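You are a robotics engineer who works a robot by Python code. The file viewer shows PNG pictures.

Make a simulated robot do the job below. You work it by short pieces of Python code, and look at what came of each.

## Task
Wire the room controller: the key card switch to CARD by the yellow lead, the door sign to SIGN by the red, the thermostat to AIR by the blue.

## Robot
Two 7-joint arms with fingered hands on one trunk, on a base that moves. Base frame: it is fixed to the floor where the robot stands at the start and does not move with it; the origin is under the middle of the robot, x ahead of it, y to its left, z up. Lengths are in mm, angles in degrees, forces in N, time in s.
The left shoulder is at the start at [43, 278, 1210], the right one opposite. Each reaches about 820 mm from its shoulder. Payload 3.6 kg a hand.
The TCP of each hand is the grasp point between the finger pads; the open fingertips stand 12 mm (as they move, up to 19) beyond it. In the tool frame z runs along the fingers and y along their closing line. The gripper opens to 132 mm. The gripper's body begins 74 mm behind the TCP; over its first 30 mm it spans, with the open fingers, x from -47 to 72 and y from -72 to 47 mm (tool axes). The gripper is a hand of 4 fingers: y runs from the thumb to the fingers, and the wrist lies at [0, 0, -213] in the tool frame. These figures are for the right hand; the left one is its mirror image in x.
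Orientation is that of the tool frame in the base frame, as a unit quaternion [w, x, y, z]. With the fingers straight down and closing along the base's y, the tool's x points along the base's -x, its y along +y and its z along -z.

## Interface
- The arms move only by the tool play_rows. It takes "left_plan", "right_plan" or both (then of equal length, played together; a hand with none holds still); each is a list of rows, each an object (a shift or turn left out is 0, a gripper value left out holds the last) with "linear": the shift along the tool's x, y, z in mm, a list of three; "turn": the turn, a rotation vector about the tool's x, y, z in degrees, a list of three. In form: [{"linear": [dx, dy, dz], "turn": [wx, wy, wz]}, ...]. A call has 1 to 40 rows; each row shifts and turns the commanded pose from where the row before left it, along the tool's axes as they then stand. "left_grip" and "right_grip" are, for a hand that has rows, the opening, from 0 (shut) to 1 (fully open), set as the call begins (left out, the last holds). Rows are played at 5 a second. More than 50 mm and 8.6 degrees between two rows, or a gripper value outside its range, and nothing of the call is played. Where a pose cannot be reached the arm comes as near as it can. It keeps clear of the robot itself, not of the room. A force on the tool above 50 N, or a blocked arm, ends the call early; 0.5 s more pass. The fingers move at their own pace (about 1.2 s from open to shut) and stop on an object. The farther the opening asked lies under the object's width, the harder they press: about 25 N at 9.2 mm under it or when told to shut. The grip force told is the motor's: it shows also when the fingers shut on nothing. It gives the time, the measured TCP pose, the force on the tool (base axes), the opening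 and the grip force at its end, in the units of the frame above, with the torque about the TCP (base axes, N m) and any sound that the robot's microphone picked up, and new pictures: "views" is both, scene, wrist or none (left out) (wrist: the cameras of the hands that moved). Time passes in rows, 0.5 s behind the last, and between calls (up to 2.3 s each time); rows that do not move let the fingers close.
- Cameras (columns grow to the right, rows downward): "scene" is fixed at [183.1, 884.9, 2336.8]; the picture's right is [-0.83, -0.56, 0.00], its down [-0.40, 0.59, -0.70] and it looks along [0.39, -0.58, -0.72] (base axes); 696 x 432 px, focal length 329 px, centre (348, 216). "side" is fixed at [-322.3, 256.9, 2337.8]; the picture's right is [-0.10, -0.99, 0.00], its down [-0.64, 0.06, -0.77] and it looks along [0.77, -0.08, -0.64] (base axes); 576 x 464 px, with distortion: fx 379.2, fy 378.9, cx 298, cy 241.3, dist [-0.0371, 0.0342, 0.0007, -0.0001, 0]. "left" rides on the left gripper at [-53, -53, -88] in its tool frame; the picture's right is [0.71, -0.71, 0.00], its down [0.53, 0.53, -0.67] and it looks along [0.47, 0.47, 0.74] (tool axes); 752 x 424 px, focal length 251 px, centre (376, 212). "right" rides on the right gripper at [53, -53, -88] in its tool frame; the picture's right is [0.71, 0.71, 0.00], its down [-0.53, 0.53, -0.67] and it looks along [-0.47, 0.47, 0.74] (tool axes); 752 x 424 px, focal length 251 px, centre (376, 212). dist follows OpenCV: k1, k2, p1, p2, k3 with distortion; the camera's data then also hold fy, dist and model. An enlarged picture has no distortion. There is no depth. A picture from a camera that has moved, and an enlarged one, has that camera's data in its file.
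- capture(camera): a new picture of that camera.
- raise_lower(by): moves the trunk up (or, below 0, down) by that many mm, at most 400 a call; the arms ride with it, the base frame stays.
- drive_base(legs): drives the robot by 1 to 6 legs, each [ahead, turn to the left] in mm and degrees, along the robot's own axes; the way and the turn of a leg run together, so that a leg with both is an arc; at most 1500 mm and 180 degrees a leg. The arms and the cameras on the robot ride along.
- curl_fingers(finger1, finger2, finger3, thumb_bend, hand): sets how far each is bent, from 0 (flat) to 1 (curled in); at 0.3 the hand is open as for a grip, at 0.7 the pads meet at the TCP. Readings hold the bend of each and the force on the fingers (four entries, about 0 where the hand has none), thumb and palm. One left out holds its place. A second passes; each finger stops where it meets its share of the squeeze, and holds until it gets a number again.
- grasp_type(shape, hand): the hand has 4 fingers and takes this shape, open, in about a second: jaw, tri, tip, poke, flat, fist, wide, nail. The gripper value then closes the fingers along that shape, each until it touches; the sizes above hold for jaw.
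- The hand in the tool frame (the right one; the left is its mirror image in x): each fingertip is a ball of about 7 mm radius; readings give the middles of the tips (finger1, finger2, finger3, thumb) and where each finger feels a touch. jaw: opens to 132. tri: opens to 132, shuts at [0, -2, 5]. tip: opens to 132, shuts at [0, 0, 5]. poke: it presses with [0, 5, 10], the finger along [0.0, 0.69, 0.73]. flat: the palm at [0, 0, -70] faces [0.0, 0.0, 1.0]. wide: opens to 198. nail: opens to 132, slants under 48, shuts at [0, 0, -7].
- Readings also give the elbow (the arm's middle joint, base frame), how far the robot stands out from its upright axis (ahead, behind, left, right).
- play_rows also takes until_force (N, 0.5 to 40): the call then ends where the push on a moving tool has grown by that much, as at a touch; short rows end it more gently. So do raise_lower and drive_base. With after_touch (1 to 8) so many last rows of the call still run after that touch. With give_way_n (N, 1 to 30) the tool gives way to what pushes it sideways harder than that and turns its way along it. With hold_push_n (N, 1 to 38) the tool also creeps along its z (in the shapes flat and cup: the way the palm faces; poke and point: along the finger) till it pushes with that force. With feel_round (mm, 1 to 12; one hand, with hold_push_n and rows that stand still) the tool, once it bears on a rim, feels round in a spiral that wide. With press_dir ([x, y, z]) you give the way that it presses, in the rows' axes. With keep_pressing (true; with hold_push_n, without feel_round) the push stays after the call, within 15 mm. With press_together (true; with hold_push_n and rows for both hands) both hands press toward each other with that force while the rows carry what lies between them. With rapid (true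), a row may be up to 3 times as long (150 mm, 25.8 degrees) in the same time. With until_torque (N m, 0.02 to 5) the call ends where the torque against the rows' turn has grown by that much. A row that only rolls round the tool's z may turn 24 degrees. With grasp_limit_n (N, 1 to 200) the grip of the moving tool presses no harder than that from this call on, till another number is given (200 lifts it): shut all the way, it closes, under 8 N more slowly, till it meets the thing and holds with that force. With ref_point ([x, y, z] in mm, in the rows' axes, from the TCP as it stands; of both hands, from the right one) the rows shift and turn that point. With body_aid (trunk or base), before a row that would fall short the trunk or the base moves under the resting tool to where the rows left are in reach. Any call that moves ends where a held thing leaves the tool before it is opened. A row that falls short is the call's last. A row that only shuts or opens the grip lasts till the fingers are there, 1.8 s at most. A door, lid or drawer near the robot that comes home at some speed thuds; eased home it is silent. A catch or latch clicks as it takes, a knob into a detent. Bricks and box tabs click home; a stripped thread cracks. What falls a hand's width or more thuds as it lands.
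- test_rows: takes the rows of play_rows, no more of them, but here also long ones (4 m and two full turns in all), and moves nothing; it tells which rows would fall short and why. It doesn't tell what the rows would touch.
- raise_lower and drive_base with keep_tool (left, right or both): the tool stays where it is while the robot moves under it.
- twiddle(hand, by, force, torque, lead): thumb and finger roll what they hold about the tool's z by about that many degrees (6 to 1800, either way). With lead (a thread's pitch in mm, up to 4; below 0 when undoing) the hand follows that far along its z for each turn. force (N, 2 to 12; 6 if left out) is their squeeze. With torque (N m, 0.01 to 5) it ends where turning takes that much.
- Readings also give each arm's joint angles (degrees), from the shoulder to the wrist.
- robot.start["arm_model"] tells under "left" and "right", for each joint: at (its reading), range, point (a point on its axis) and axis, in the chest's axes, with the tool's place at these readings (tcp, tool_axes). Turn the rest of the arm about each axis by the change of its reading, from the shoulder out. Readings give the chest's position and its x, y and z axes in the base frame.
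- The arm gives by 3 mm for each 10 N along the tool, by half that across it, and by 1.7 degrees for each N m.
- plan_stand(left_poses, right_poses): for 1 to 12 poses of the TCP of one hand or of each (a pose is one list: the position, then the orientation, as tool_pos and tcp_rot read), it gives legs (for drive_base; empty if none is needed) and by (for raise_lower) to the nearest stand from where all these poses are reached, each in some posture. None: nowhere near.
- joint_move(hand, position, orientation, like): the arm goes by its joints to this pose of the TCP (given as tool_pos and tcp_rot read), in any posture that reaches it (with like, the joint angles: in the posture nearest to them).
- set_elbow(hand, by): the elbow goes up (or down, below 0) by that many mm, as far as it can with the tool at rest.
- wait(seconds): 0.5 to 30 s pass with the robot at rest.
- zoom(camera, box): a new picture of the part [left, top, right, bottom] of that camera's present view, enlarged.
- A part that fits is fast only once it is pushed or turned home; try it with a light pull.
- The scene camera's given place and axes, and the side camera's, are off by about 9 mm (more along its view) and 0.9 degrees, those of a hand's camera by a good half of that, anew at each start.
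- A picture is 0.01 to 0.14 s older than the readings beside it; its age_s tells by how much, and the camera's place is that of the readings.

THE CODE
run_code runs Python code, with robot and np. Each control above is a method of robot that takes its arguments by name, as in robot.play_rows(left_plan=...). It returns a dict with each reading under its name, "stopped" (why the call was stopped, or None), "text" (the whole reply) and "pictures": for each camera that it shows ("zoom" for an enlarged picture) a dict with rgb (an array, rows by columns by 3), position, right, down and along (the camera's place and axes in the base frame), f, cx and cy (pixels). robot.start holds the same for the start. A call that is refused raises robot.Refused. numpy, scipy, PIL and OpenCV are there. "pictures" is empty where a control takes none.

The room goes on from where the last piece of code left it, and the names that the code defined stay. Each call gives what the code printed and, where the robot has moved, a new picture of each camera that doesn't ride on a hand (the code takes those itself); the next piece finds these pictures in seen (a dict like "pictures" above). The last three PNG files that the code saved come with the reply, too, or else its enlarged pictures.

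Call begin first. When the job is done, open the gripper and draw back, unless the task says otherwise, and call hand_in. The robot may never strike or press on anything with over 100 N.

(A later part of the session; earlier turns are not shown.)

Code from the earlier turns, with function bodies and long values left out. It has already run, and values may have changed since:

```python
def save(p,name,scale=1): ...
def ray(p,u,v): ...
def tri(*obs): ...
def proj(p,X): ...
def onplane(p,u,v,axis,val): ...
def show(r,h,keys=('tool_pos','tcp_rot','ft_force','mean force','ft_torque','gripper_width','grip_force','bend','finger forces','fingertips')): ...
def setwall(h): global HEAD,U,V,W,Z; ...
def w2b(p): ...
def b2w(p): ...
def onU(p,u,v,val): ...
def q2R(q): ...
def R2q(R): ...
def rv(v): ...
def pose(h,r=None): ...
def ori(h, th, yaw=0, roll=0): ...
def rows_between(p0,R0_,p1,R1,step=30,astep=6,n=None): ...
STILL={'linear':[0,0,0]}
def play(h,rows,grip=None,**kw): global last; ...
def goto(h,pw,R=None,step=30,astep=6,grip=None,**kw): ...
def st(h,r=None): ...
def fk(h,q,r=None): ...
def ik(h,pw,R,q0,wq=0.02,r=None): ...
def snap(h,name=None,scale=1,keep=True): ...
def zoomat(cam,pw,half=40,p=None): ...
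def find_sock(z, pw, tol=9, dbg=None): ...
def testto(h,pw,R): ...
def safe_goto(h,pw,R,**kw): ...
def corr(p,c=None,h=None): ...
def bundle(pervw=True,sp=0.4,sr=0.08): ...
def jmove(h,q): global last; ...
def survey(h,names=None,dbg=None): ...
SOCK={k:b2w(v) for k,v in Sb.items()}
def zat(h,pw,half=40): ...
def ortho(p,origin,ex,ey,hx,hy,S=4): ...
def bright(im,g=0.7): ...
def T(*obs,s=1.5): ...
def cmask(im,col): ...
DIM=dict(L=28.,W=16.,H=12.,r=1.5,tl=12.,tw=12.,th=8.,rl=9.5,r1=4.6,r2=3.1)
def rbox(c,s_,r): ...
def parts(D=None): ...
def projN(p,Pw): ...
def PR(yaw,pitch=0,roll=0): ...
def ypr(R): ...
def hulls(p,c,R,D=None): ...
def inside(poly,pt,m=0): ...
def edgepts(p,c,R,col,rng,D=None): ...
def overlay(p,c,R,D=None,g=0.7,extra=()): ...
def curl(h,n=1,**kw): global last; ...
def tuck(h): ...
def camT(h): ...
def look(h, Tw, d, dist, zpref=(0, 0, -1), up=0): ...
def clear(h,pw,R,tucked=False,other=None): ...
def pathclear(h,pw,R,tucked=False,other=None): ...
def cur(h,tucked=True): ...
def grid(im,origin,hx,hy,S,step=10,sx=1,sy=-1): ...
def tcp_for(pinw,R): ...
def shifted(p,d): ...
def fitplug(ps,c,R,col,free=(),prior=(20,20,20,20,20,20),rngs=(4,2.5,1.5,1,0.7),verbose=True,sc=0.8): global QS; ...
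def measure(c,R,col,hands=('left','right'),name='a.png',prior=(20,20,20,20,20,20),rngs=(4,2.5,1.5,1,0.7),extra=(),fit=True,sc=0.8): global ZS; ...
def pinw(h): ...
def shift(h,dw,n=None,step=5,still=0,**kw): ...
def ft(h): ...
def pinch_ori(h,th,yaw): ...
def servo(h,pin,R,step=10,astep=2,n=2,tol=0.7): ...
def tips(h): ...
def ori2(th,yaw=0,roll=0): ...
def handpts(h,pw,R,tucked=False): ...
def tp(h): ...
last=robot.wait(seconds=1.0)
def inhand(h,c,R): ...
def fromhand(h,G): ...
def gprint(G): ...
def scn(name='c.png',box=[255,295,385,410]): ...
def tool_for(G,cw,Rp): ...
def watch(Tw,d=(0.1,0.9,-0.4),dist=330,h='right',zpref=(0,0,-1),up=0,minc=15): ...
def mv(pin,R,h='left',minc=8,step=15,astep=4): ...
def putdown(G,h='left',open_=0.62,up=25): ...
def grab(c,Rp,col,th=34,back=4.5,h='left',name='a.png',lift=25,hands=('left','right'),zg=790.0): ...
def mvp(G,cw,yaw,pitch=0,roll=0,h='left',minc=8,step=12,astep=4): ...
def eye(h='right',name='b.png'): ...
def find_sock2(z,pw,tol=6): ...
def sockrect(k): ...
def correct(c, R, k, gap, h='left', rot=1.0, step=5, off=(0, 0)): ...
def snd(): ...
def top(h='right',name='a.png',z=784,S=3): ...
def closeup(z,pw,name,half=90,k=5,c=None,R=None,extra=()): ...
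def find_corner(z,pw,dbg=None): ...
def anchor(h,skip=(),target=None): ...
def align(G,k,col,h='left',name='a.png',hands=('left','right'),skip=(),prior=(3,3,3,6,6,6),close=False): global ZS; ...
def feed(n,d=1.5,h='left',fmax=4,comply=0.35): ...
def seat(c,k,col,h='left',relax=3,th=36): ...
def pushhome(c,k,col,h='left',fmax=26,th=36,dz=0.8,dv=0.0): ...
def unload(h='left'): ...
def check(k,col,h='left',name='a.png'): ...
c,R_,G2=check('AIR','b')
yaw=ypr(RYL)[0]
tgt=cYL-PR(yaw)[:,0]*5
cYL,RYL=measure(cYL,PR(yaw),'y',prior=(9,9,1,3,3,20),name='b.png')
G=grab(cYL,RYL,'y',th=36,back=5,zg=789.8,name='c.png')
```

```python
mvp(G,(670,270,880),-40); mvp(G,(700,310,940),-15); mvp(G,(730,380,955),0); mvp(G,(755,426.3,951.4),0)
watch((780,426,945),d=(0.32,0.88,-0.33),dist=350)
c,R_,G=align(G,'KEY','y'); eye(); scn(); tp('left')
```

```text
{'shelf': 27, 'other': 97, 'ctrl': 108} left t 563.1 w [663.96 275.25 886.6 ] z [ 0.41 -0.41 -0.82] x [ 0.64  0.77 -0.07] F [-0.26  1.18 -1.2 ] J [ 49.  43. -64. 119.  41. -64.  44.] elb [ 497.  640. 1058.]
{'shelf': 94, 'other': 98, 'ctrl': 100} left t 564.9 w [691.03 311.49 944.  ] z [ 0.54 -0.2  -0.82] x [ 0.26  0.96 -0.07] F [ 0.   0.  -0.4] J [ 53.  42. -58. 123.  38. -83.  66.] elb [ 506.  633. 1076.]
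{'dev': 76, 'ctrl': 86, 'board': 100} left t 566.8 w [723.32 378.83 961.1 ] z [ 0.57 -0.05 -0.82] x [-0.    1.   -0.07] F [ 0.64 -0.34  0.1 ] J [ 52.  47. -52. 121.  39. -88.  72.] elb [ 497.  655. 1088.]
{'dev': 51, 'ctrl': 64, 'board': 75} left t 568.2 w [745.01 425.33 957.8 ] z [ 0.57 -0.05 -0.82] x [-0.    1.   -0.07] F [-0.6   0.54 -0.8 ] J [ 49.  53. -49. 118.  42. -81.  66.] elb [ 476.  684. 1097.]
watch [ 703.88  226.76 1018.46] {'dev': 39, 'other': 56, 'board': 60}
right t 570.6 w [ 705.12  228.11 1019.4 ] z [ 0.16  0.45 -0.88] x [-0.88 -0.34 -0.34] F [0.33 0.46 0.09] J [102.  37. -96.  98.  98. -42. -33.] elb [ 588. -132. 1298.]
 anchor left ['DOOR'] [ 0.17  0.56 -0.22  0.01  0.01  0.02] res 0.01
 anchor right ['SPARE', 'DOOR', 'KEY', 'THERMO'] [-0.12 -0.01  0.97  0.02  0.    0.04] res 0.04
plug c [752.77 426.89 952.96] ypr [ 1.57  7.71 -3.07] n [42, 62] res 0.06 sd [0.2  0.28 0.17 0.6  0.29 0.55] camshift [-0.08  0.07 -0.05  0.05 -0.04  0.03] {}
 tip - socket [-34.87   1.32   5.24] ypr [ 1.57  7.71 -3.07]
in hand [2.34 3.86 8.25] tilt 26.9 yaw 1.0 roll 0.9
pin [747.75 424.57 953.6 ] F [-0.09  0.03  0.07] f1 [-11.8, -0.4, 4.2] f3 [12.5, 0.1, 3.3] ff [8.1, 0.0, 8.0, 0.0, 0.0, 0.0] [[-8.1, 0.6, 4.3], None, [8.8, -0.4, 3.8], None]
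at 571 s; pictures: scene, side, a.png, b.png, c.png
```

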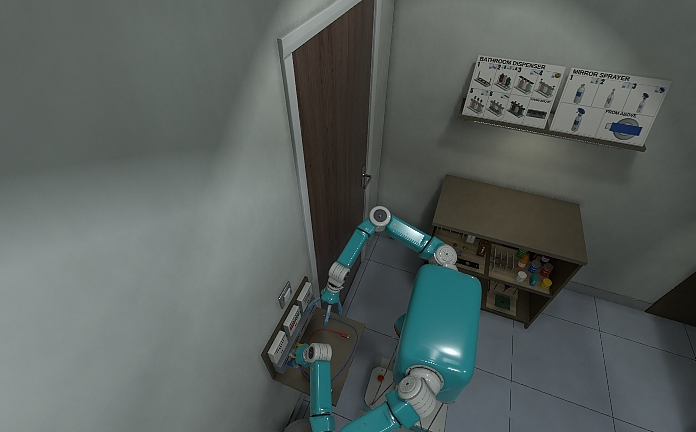

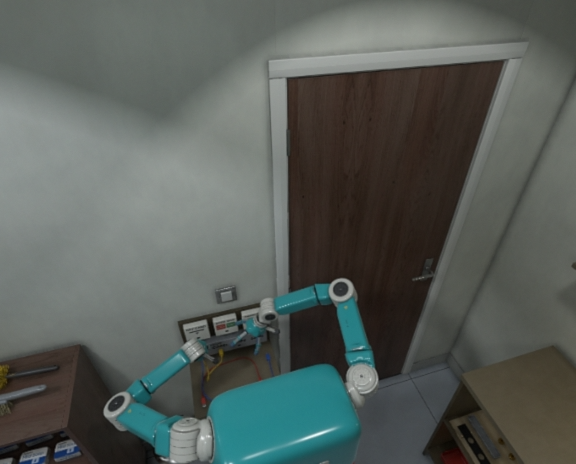

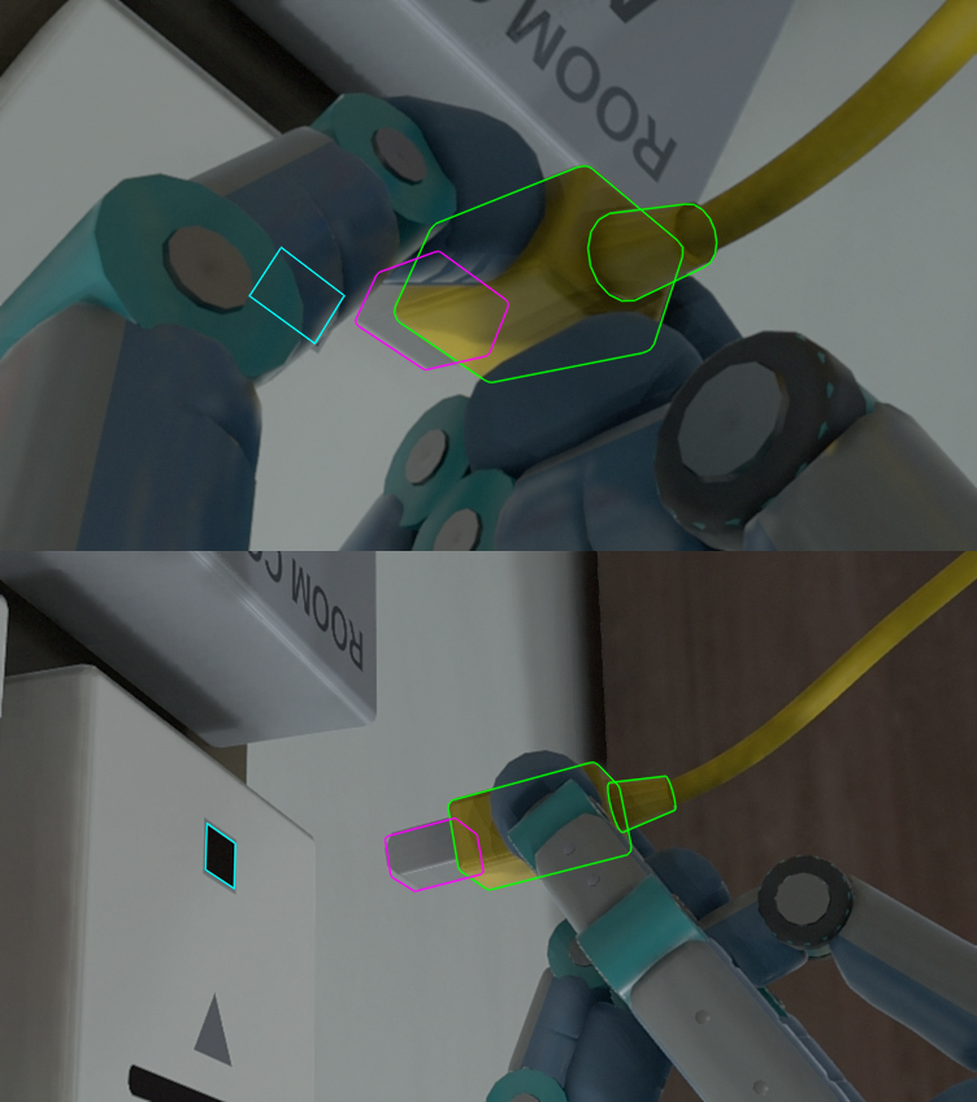

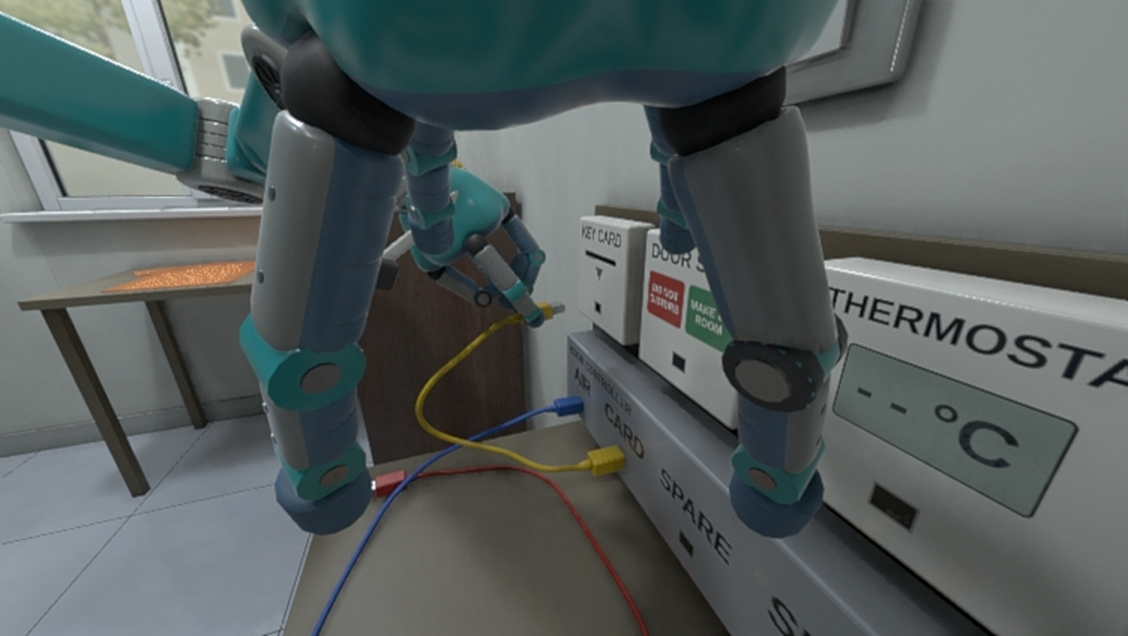

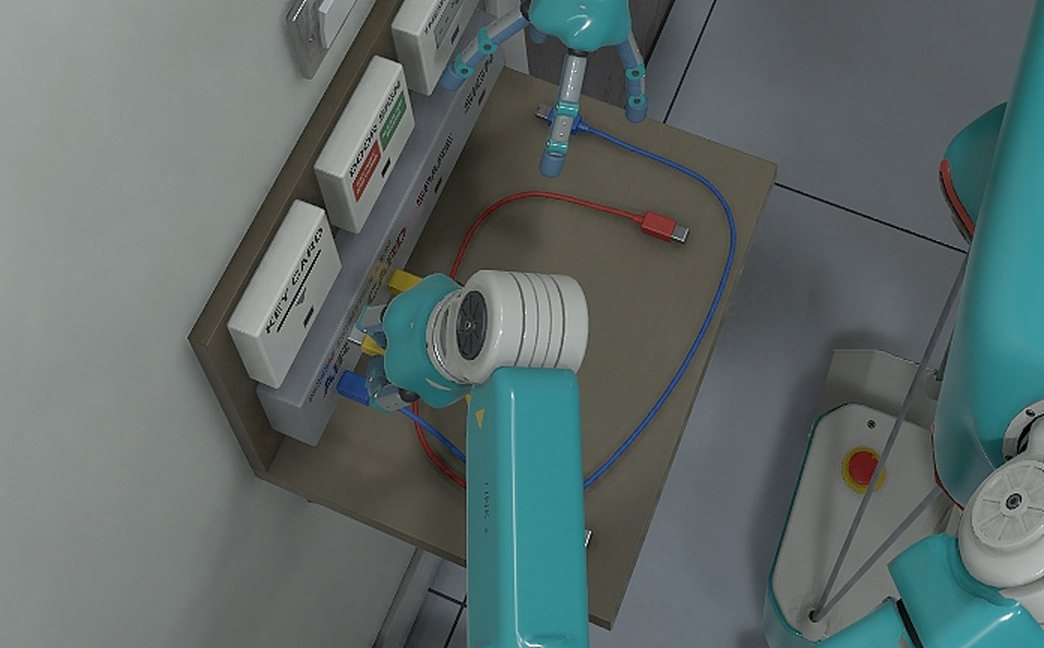

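```python
correct(c,R_,'KEY',9)
c,R_,G=align(G,'KEY','y',close=True)
```

```text
anchor left ['DOOR', 'KEY-corner 7.5 3.1'] [ 1.67 -0.31  0.68 -0.05 -0.05  0.02] res 0.06
 anchor right ['SPARE', 'DOOR', 'KEY', 'THERMO'] [-0.18 -0.08  1.03  0.02  0.01  0.04] res 0.03
plug c [779.43 424.98 950.96] ypr [ 1.11 -0.05  0.22] n [41, 63] res 0.07 sd [0.21 0.25 0.17 0.72 0.29 0.56] camshift [-0.05  0.08  0.01  0.05 -0.08 -0.01] {}
 tip - socket [-7.95 -0.81 -0.42] ypr [ 1.11 -0.05  0.22]
in hand [2.38 5.1  9.18] tilt 27.5 yaw 2.0 roll 1.2
at 573 s; pictures: scene, side, a.png, b.png
```

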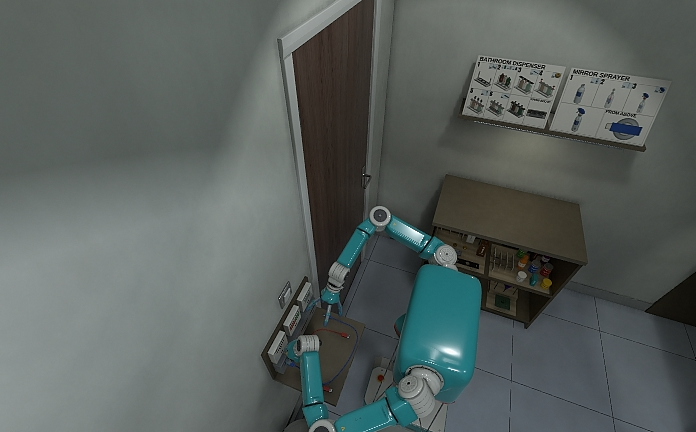

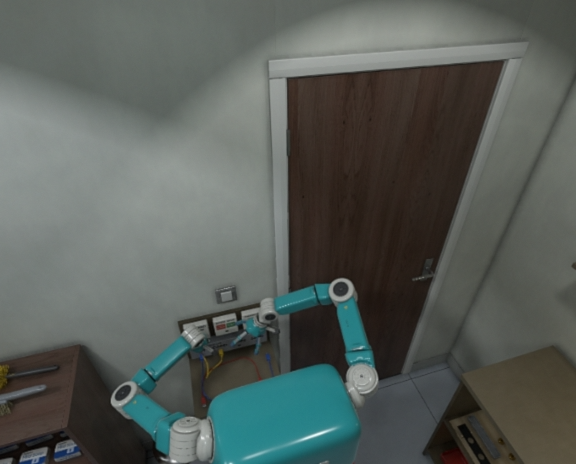

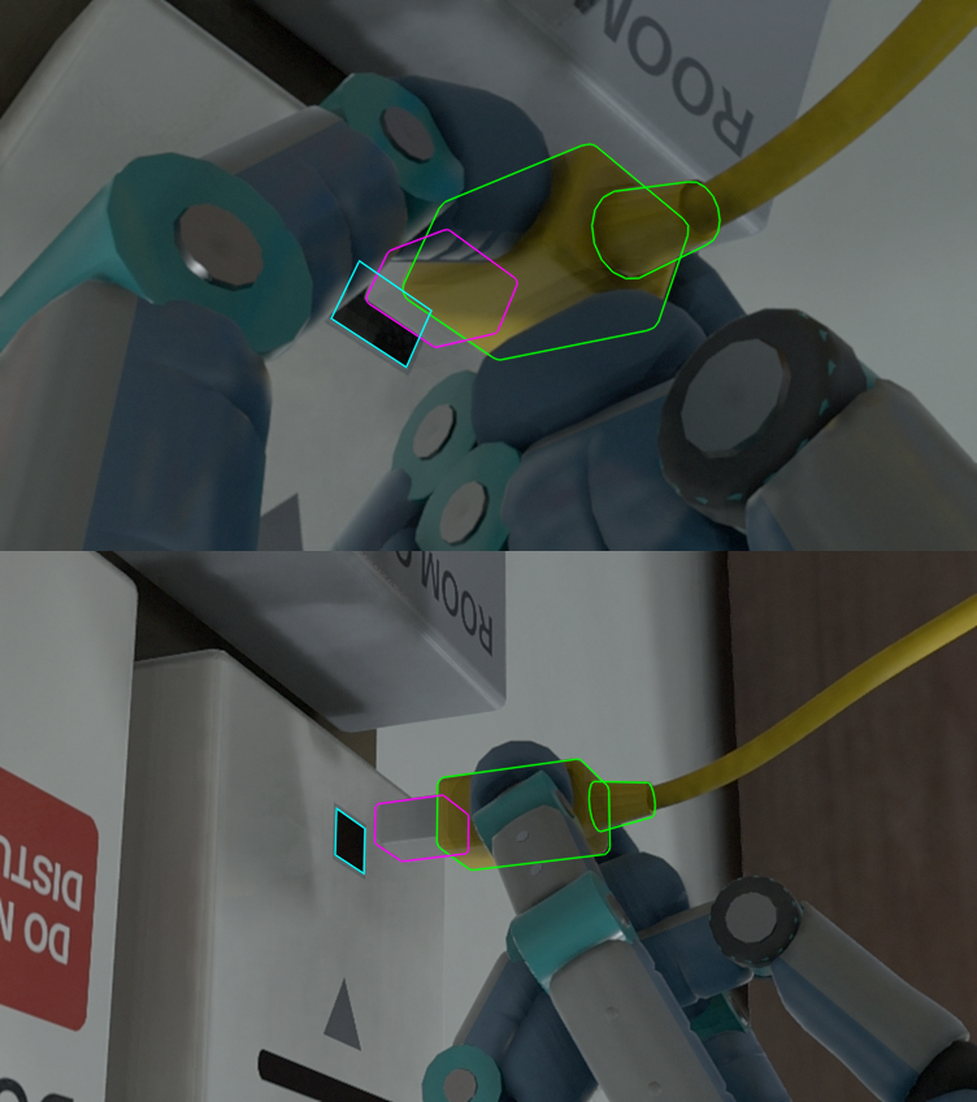

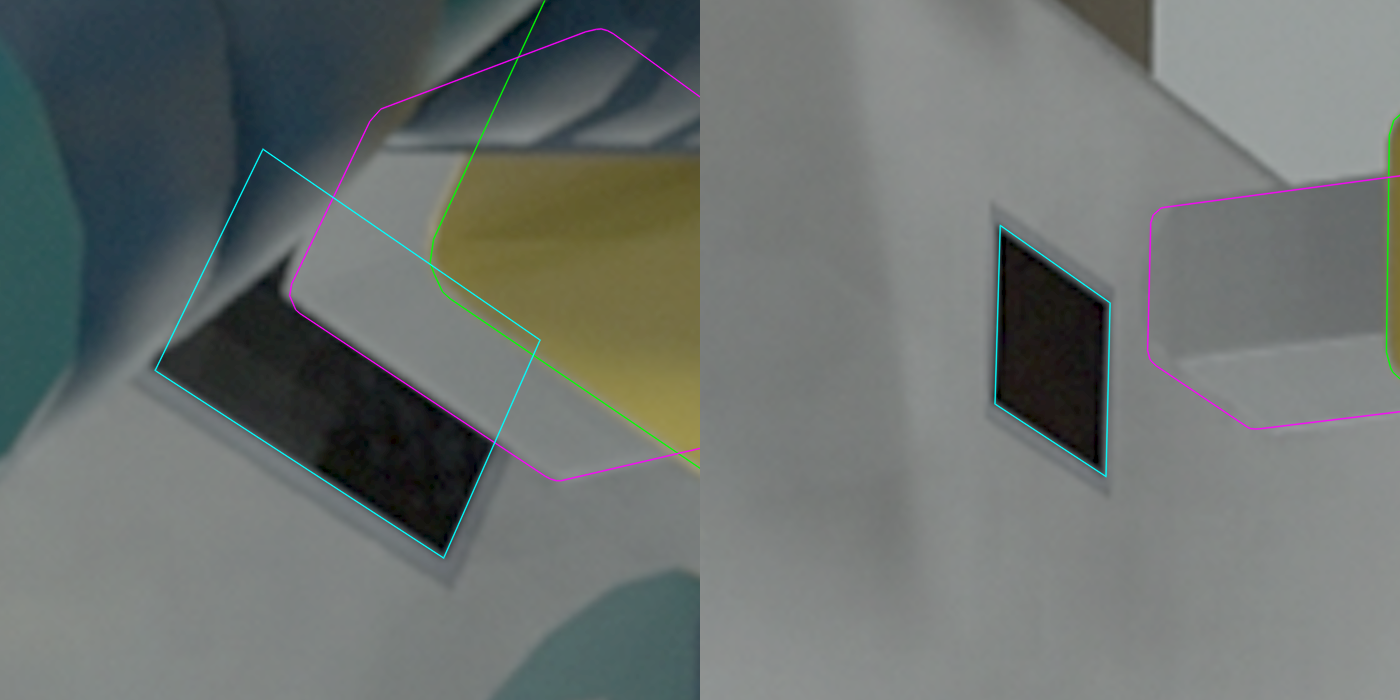

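```python
correct(c,R_,'KEY',3,rot=0.7,step=2,off=(-0.1,0))
ok=feed(10,d=1.5,fmax=5.2); tp('left')
c,R_,G2=align(G,'KEY','y')
```

```text
0 pin [780.97 425.34 951.95] F [ 0.11 -0.02 -0.46] ff [8.1, 0.0, 8.0, 0.0, 0.0, 0.1] []
1 pin [782.65 425.08 951.85] F [-0.18 -0.08 -0.35] ff [8.1, 0.1, 7.9, 0.1, 0.1, 0.0] []
2 pin [784.49 426.02 952.05] F [ 0.02 -0.19  0.04] ff [8.0, 0.0, 7.9, 0.0, 0.1, 0.0] []
3 pin [785.5  424.06 951.55] F [-0.82  0.17 -0.31] ff [8.0, 0.0, 8.4, 0.0, 0.1, 0.0] []
4 pin [786.93 424.06 951.85] F [-2.46  0.33 -0.06] ff [8.2, 0.0, 8.6, 0.0, 0.1, 0.0] []
5 pin [786.76 426.14 952.15] F [-3.05 -0.   -0.07] ff [8.4, 0.0, 8.5, 0.1, 0.1, 0.1] []
6 pin [788.35 425.9  951.95] F [-4.31  0.04 -0.09] ff [8.6, 0.0, 8.6, 0.1, 0.1, 0.1] []
7 pin [789.21 425.62 953.15] F [-3.73  0.3  -0.11] ff [8.2, 0.0, 8.6, 0.1, 0.0, 0.0] []
8 pin [791.63 425.   951.25] F [-5.84  0.59 -0.09] ff [8.3, 0.0, 9.1, 0.0, 0.0, 0.0] []
pin [791.63 425.   951.25] F [-5.84  0.59 -0.09] f1 [-11.8, -0.4, 4.2] f3 [12.5, 0.1, 3.3] ff [8.3, 0.0, 9.1, 0.0, 0.0, 0.0] [[-6.4, 0.2, 3.8], None, [9.1, -0.7, 3.9], None]
 anchor left ['DOOR'] [ 0.64  0.08  1.2  -0.01 -0.04  0.01] res 0.02
 anchor right ['SPARE', 'DOOR', 'THERMO'] [-0.24  0.37  1.02 -0.08  0.02  0.05] res 0.1
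plug c [794.41 425.56 951.43] ypr [ 1.98 -0.31  0.52] n [41, 61] res 0.07 sd [0.22 0.29 0.18 0.74 0.29 0.52] camshift [-0.16  0.17 -0.04  0.1  -0.09  0.02] {}
 tip - socket [ 7.01  0.18 -0.08] ypr [ 1.98 -0.31  0.52]
in hand [0.64 2.54 6.09] tilt 27.5 yaw 3.9 roll 1.7
at 585 s; pictures: scene, side, a.png
```

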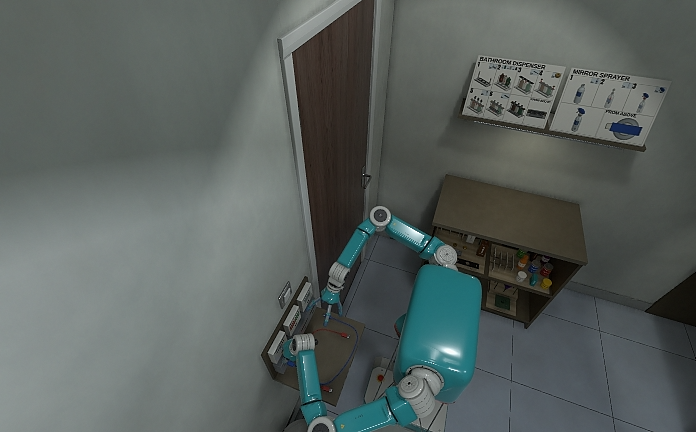

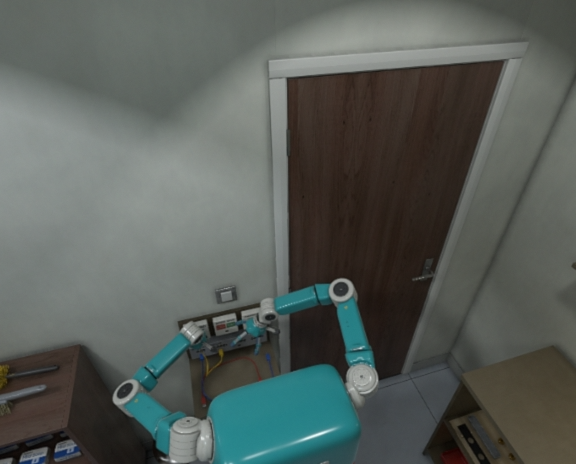

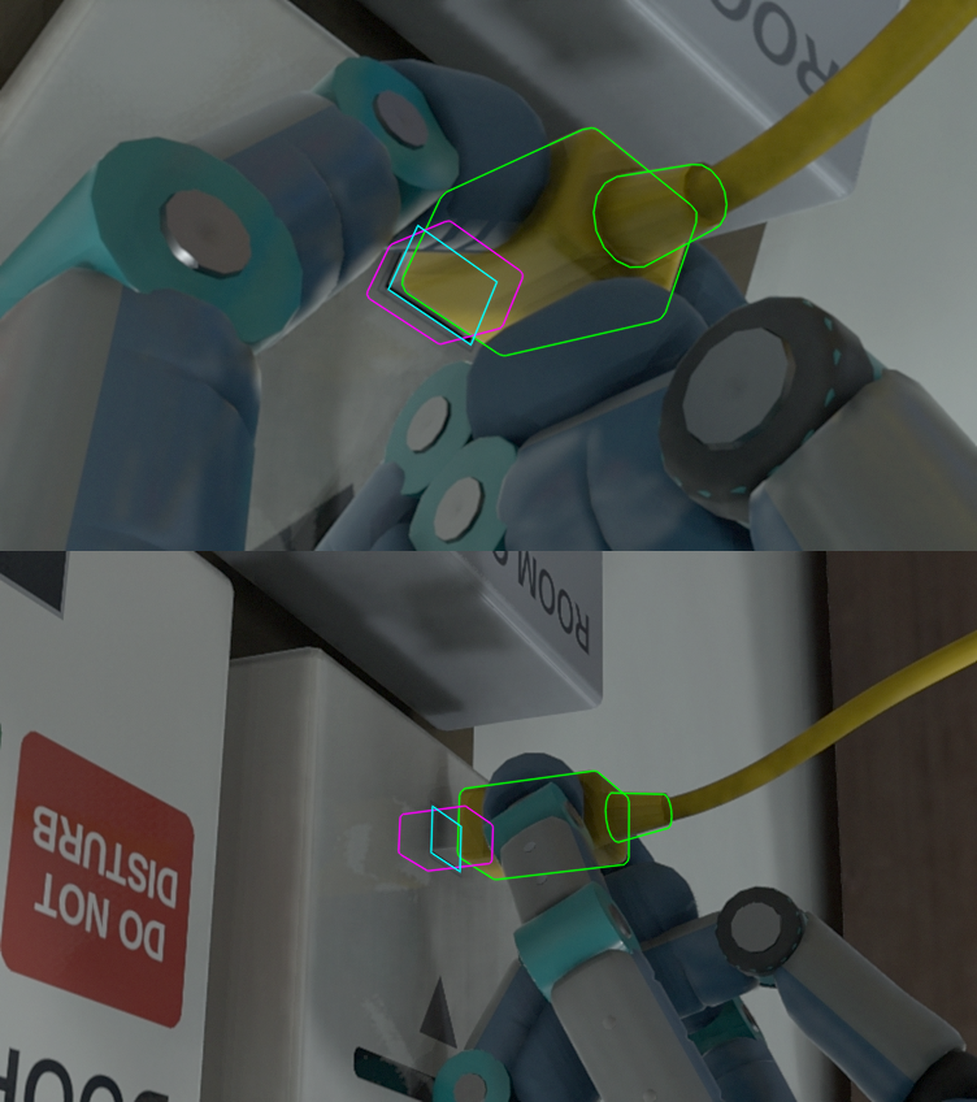

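```python
def behind(c,k,col,h='left',th=36):
    for i in range(6):
        F=b2w(last.get(h+'_mean force',last[h+'_ft_force']))
        if F[0]>-2.0: break
        shift(h,(-min(3,max(1,-F[0]*0.3)),0,0),n=1,still=3)
    curl(h,1,finger1=0.62,finger3=0.62)
    pin=np.array([c[0]-0.6-DIM['L']/2-9.5,SOCK[k][1],pinw(h)[2]+0.5])
    servo(h,pin,ori2(th,0),step=4,astep=1)
    return align(inhand(h,c,PR(0)),k,col)
ok=feed(2,d=1.2,fmax=7)
c,R_,G2=behind(c+[1,0,0],'KEY','y')
```

```text
0 pin [792.08 424.7  951.35] F [-6.74  1.02 -0.17] ff [8.2, 0.0, 9.4, 0.0, 0.1, 0.1] []
1 pin [790.96 424.32 952.45] F [-7.37  1.21  0.02] ff [8.2, 0.0, 9.5, 0.0, 0.0, 0.0] []
pin [770.39 425.61 952.74] want [771.23 426.31 952.26]
 anchor left ['DOOR'] [ 0.23 -0.51  1.57 -0.02 -0.05 -0.01] res 0.02
 anchor right ['SPARE', 'DOOR', 'THERMO'] [-0.18  1.44 -0.45 -0.    0.06  0.01] res 0.09
plug c [794.21 425.03 952.02] ypr [ 2.2  -0.75 -1.82] n [57, 73] res 0.03 sd [0.26 0.31 0.17 0.36 0.23 0.44] camshift [-0.11  0.02 -0.13  0.06 -0.01  0.07] {}
 tip - socket [ 6.81 -0.24  0.31] ypr [ 2.2  -0.75 -1.82]
in hand [-0.5  18.91 19.51] tilt 36.4 yaw 2.5 roll -1.6
at 595 s; pictures: scene, side, a.png
```

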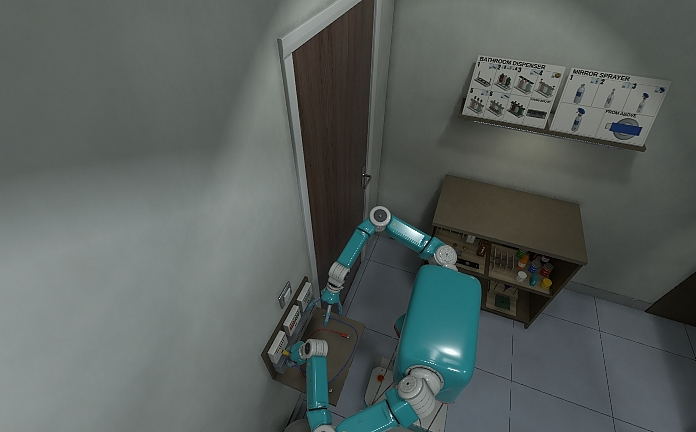

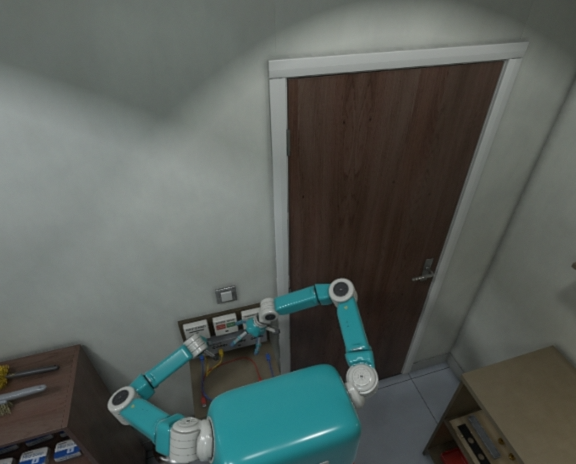

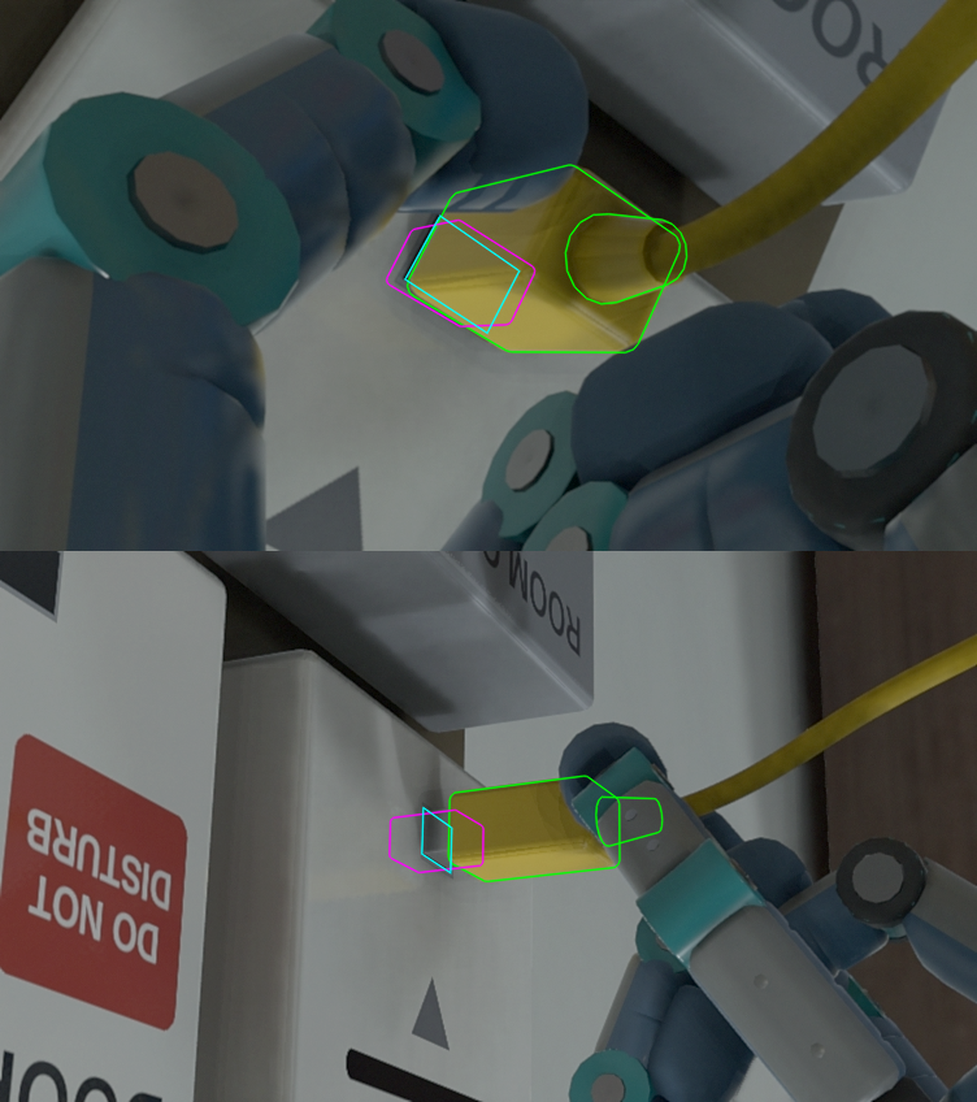

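```python
ok=pushhome(c,'KEY','y',fmax=26,dz=0.8,dv=0.0)
unload(); c,R_,G2=check('KEY','y')
```

```text
pin [769.74 424.94 952.04] F [-0.8  -0.1  -0.04] f1 [-8.7, 0.5, 5.0] f3 [7.4, 0.4, 4.3] ff [3.5, 0.0, 3.5, 0.0, 0.0, 0.0] [[-3.4, 1.5, 4.9], None, [3.1, 1.7, 5.1], None]
0 pin [770.07 425.07 952.14] F [-3.87  0.09  0.05] ff [3.7, 0.0, 3.8, 0.0, 0.1, 0.1] []
1 pin [769.44 426.44 951.04] F [-5.68  0.32 -0.16] ff [4.1, 0.0, 3.9, 0.0, 0.0, 0.1] []
2 pin [771.35 427.36 952.43] F [-8.12 -0.01  0.16] ff [4.1, 0.0, 4.4, 0.0, 0.0, 0.1] []
3 pin [772.31 425.62 951.43] F [-9.52  0.28  0.52] ff [4.5, 0.0, 4.6, 0.1, 0.1, 0.0] []
4 pin [772.79 425.92 951.43] F [-10.31   0.16  -0.29] ff [4.8, 0.0, 4.8, 0.1, 0.0, 0.1] []
5 pin [773.17 426.75 951.83] F [-11.94  -0.     0.2 ] ff [5.0, 0.0, 5.1, 0.0, 0.0, 0.1] []
6 pin [773.53 426.99 951.83] F [-12.85  -0.07   0.07] ff [5.3, 0.1, 5.2, 0.0, 0.0, 0.1] []
7 pin [776.03 426.25 952.83] F [-9.14  0.13 -0.22] ff [5.1, 0.1, 5.2, 0.1, 0.1, 0.0] ['heard: snap']
pin [776.03 426.25 952.83] F [-9.14  0.13 -0.22] f1 [-8.7, 0.5, 5.0] f3 [8.6, 0.2, 5.3] ff [5.1, 0.1, 5.2, 0.1, 0.1, 0.0] [[-3.4, 0.9, 3.7], None, [3.0, 1.2, 5.0], None]
unloaded [-1.41  0.42  0.05]
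 anchor left ['DOOR'] [-0.24 -0.41 -0.13 -0.    0.01 -0.02] res 0.01
 anchor right ['SPARE', 'DOOR', 'THERMO'] [-0.16  1.45 -0.46 -0.01  0.06  0.  ] res 0.1
plug c [799.93 426.52 952.01] ypr [-0.18 -1.28 -2.21] n [74, 80] res 0.04 sd [0.25 0.29 0.16 0.33 0.22 0.43] camshift [-0.18  0.09 -0.12  0.11 -0.05  0.07] {}
 tip - socket [12.54  0.13  0.04] ypr [-0.18 -1.28 -2.21]
in hand [-0.1  22.06 20.44] tilt 37.0 yaw 0.3 roll -2.2
at 616 s; pictures: scene, side, a.png
```

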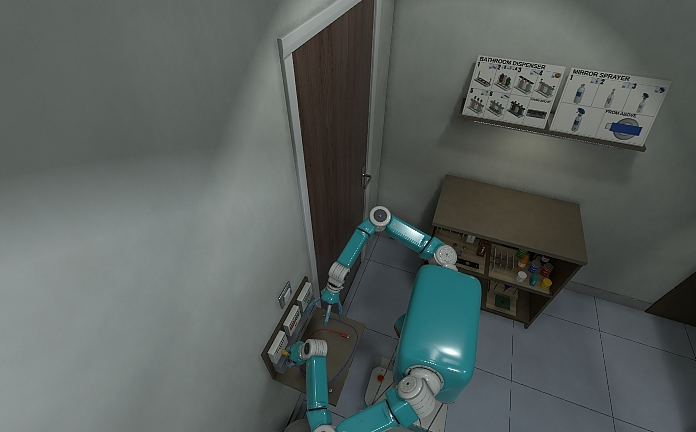

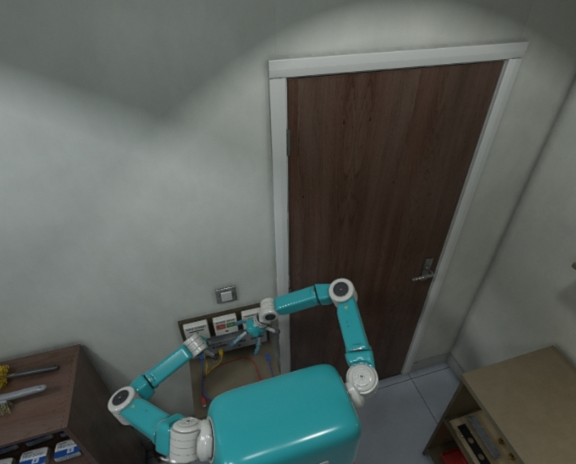

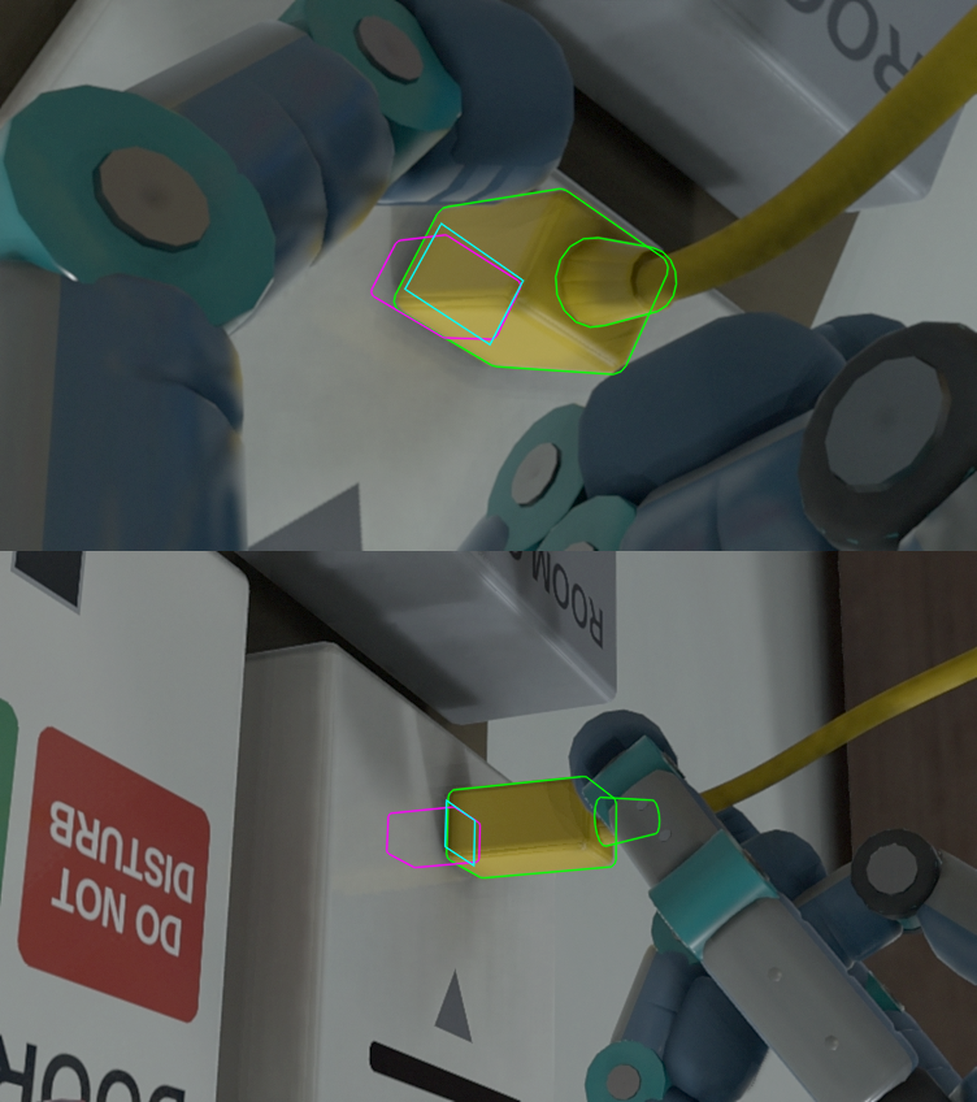

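```python
ok=pushhome(c,'KEY','y',fmax=13,dz=0.8,dv=0.0)
unload(); c,R_,G2=check('KEY','y')
shift('left',(-10,0,30),step=6); shift('left',(-60,0,40),step=15)
watch((690,300,800),d=(0.2,0.6,-0.78),dist=430,zpref=(0,-0.2,-1))
top(name='b.png'); eye(name='c.png')
```

```text
pin [776.89 425.87 951.64] F [ 0.21 -0.17 -0.09] f1 [-8.0, -0.6, 4.9] f3 [7.0, 0.0, 4.7] ff [4.8, 0.1, 4.5, 0.1, 0.0, 0.0] [[-4.3, 0.0, 5.4], None, [1.9, 1.5, 3.5], None]
0 pin [777.68 426.72 952.14] F [-1.94 -0.34  0.03] ff [5.2, 0.0, 5.0, 0.0, 0.0, 0.0] []
1 pin [776.23 427.14 952.73] F [-4.23 -0.26 -0.27] ff [6.0, 0.1, 5.2, 0.0, 0.0, 0.0] []
2 pin [776.46 426.78 952.53] F [-5.39 -0.18  0.06] ff [5.8, 0.0, 5.8, 0.0, 0.1, 0.0] []
3 pin [777.99 426.35 951.33] F [-8.7  -0.03  0.24] ff [6.7, 0.0, 6.4, 0.1, 0.1, 0.0] []
4 pin [778.58 426.72 950.92] F [-10.85  -0.33   0.25] ff [7.4, 0.0, 7.0, 0.1, 0.0, 0.0] []
5 pin [779.17 427.1  951.52] F [-13.54   0.31  -0.05] ff [12.3, 0.0, 8.8, 0.0, 0.0, 0.0] []
pin [779.17 427.1  951.52] F [-13.54   0.31  -0.05] f1 [-8.0, -0.6, 4.9] f3 [5.4, 0.9, 4.3] ff [12.3, 0.0, 8.8, 0.0, 0.0, 0.0] [[-5.0, 1.8, 7.1], None, [1.7, 0.8, 4.1], None]
unloaded [-1.94  0.32  0.06]
 anchor left ['DOOR'] [ 0.26 -0.19  1.17 -0.01 -0.04 -0.  ] res 0.01
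 anchor right ['SPARE', 'DOOR', 'THERMO'] [-0.13  1.38 -0.49 -0.01  0.06  0.  ] res 0.09
plug c [799.96 425.52 952.37] ypr [ 1.76 -1.97 -1.77] n [74, 77] res 0.05 sd [0.25 0.29 0.17 0.34 0.22 0.39] camshift [-0.23  0.09 -0.17  0.13 -0.05  0.1 ] {}
 tip - socket [12.55  0.04  0.07] ypr [ 1.76 -1.97 -1.77]
in hand [-1.76 21.19 19.94] tilt 37.6 yaw 2.1 roll -1.7
watch [ 625.55  117.1  1036.15] {'dev': 38, 'board': 59, 'wall': 71}
right t 640.5 w [ 625.9   118.64 1038.9 ] z [ 0.04 -0.06 -1.  ] x [-0.87 -0.5  -0.  ] F [0.27 0.   0.07] J [ 115.   40. -100.  110.  110.  -69.  -34.] elb [ 563. -130. 1359.]
at 641 s; pictures: scene, side, a.png, b.png, c.png
```

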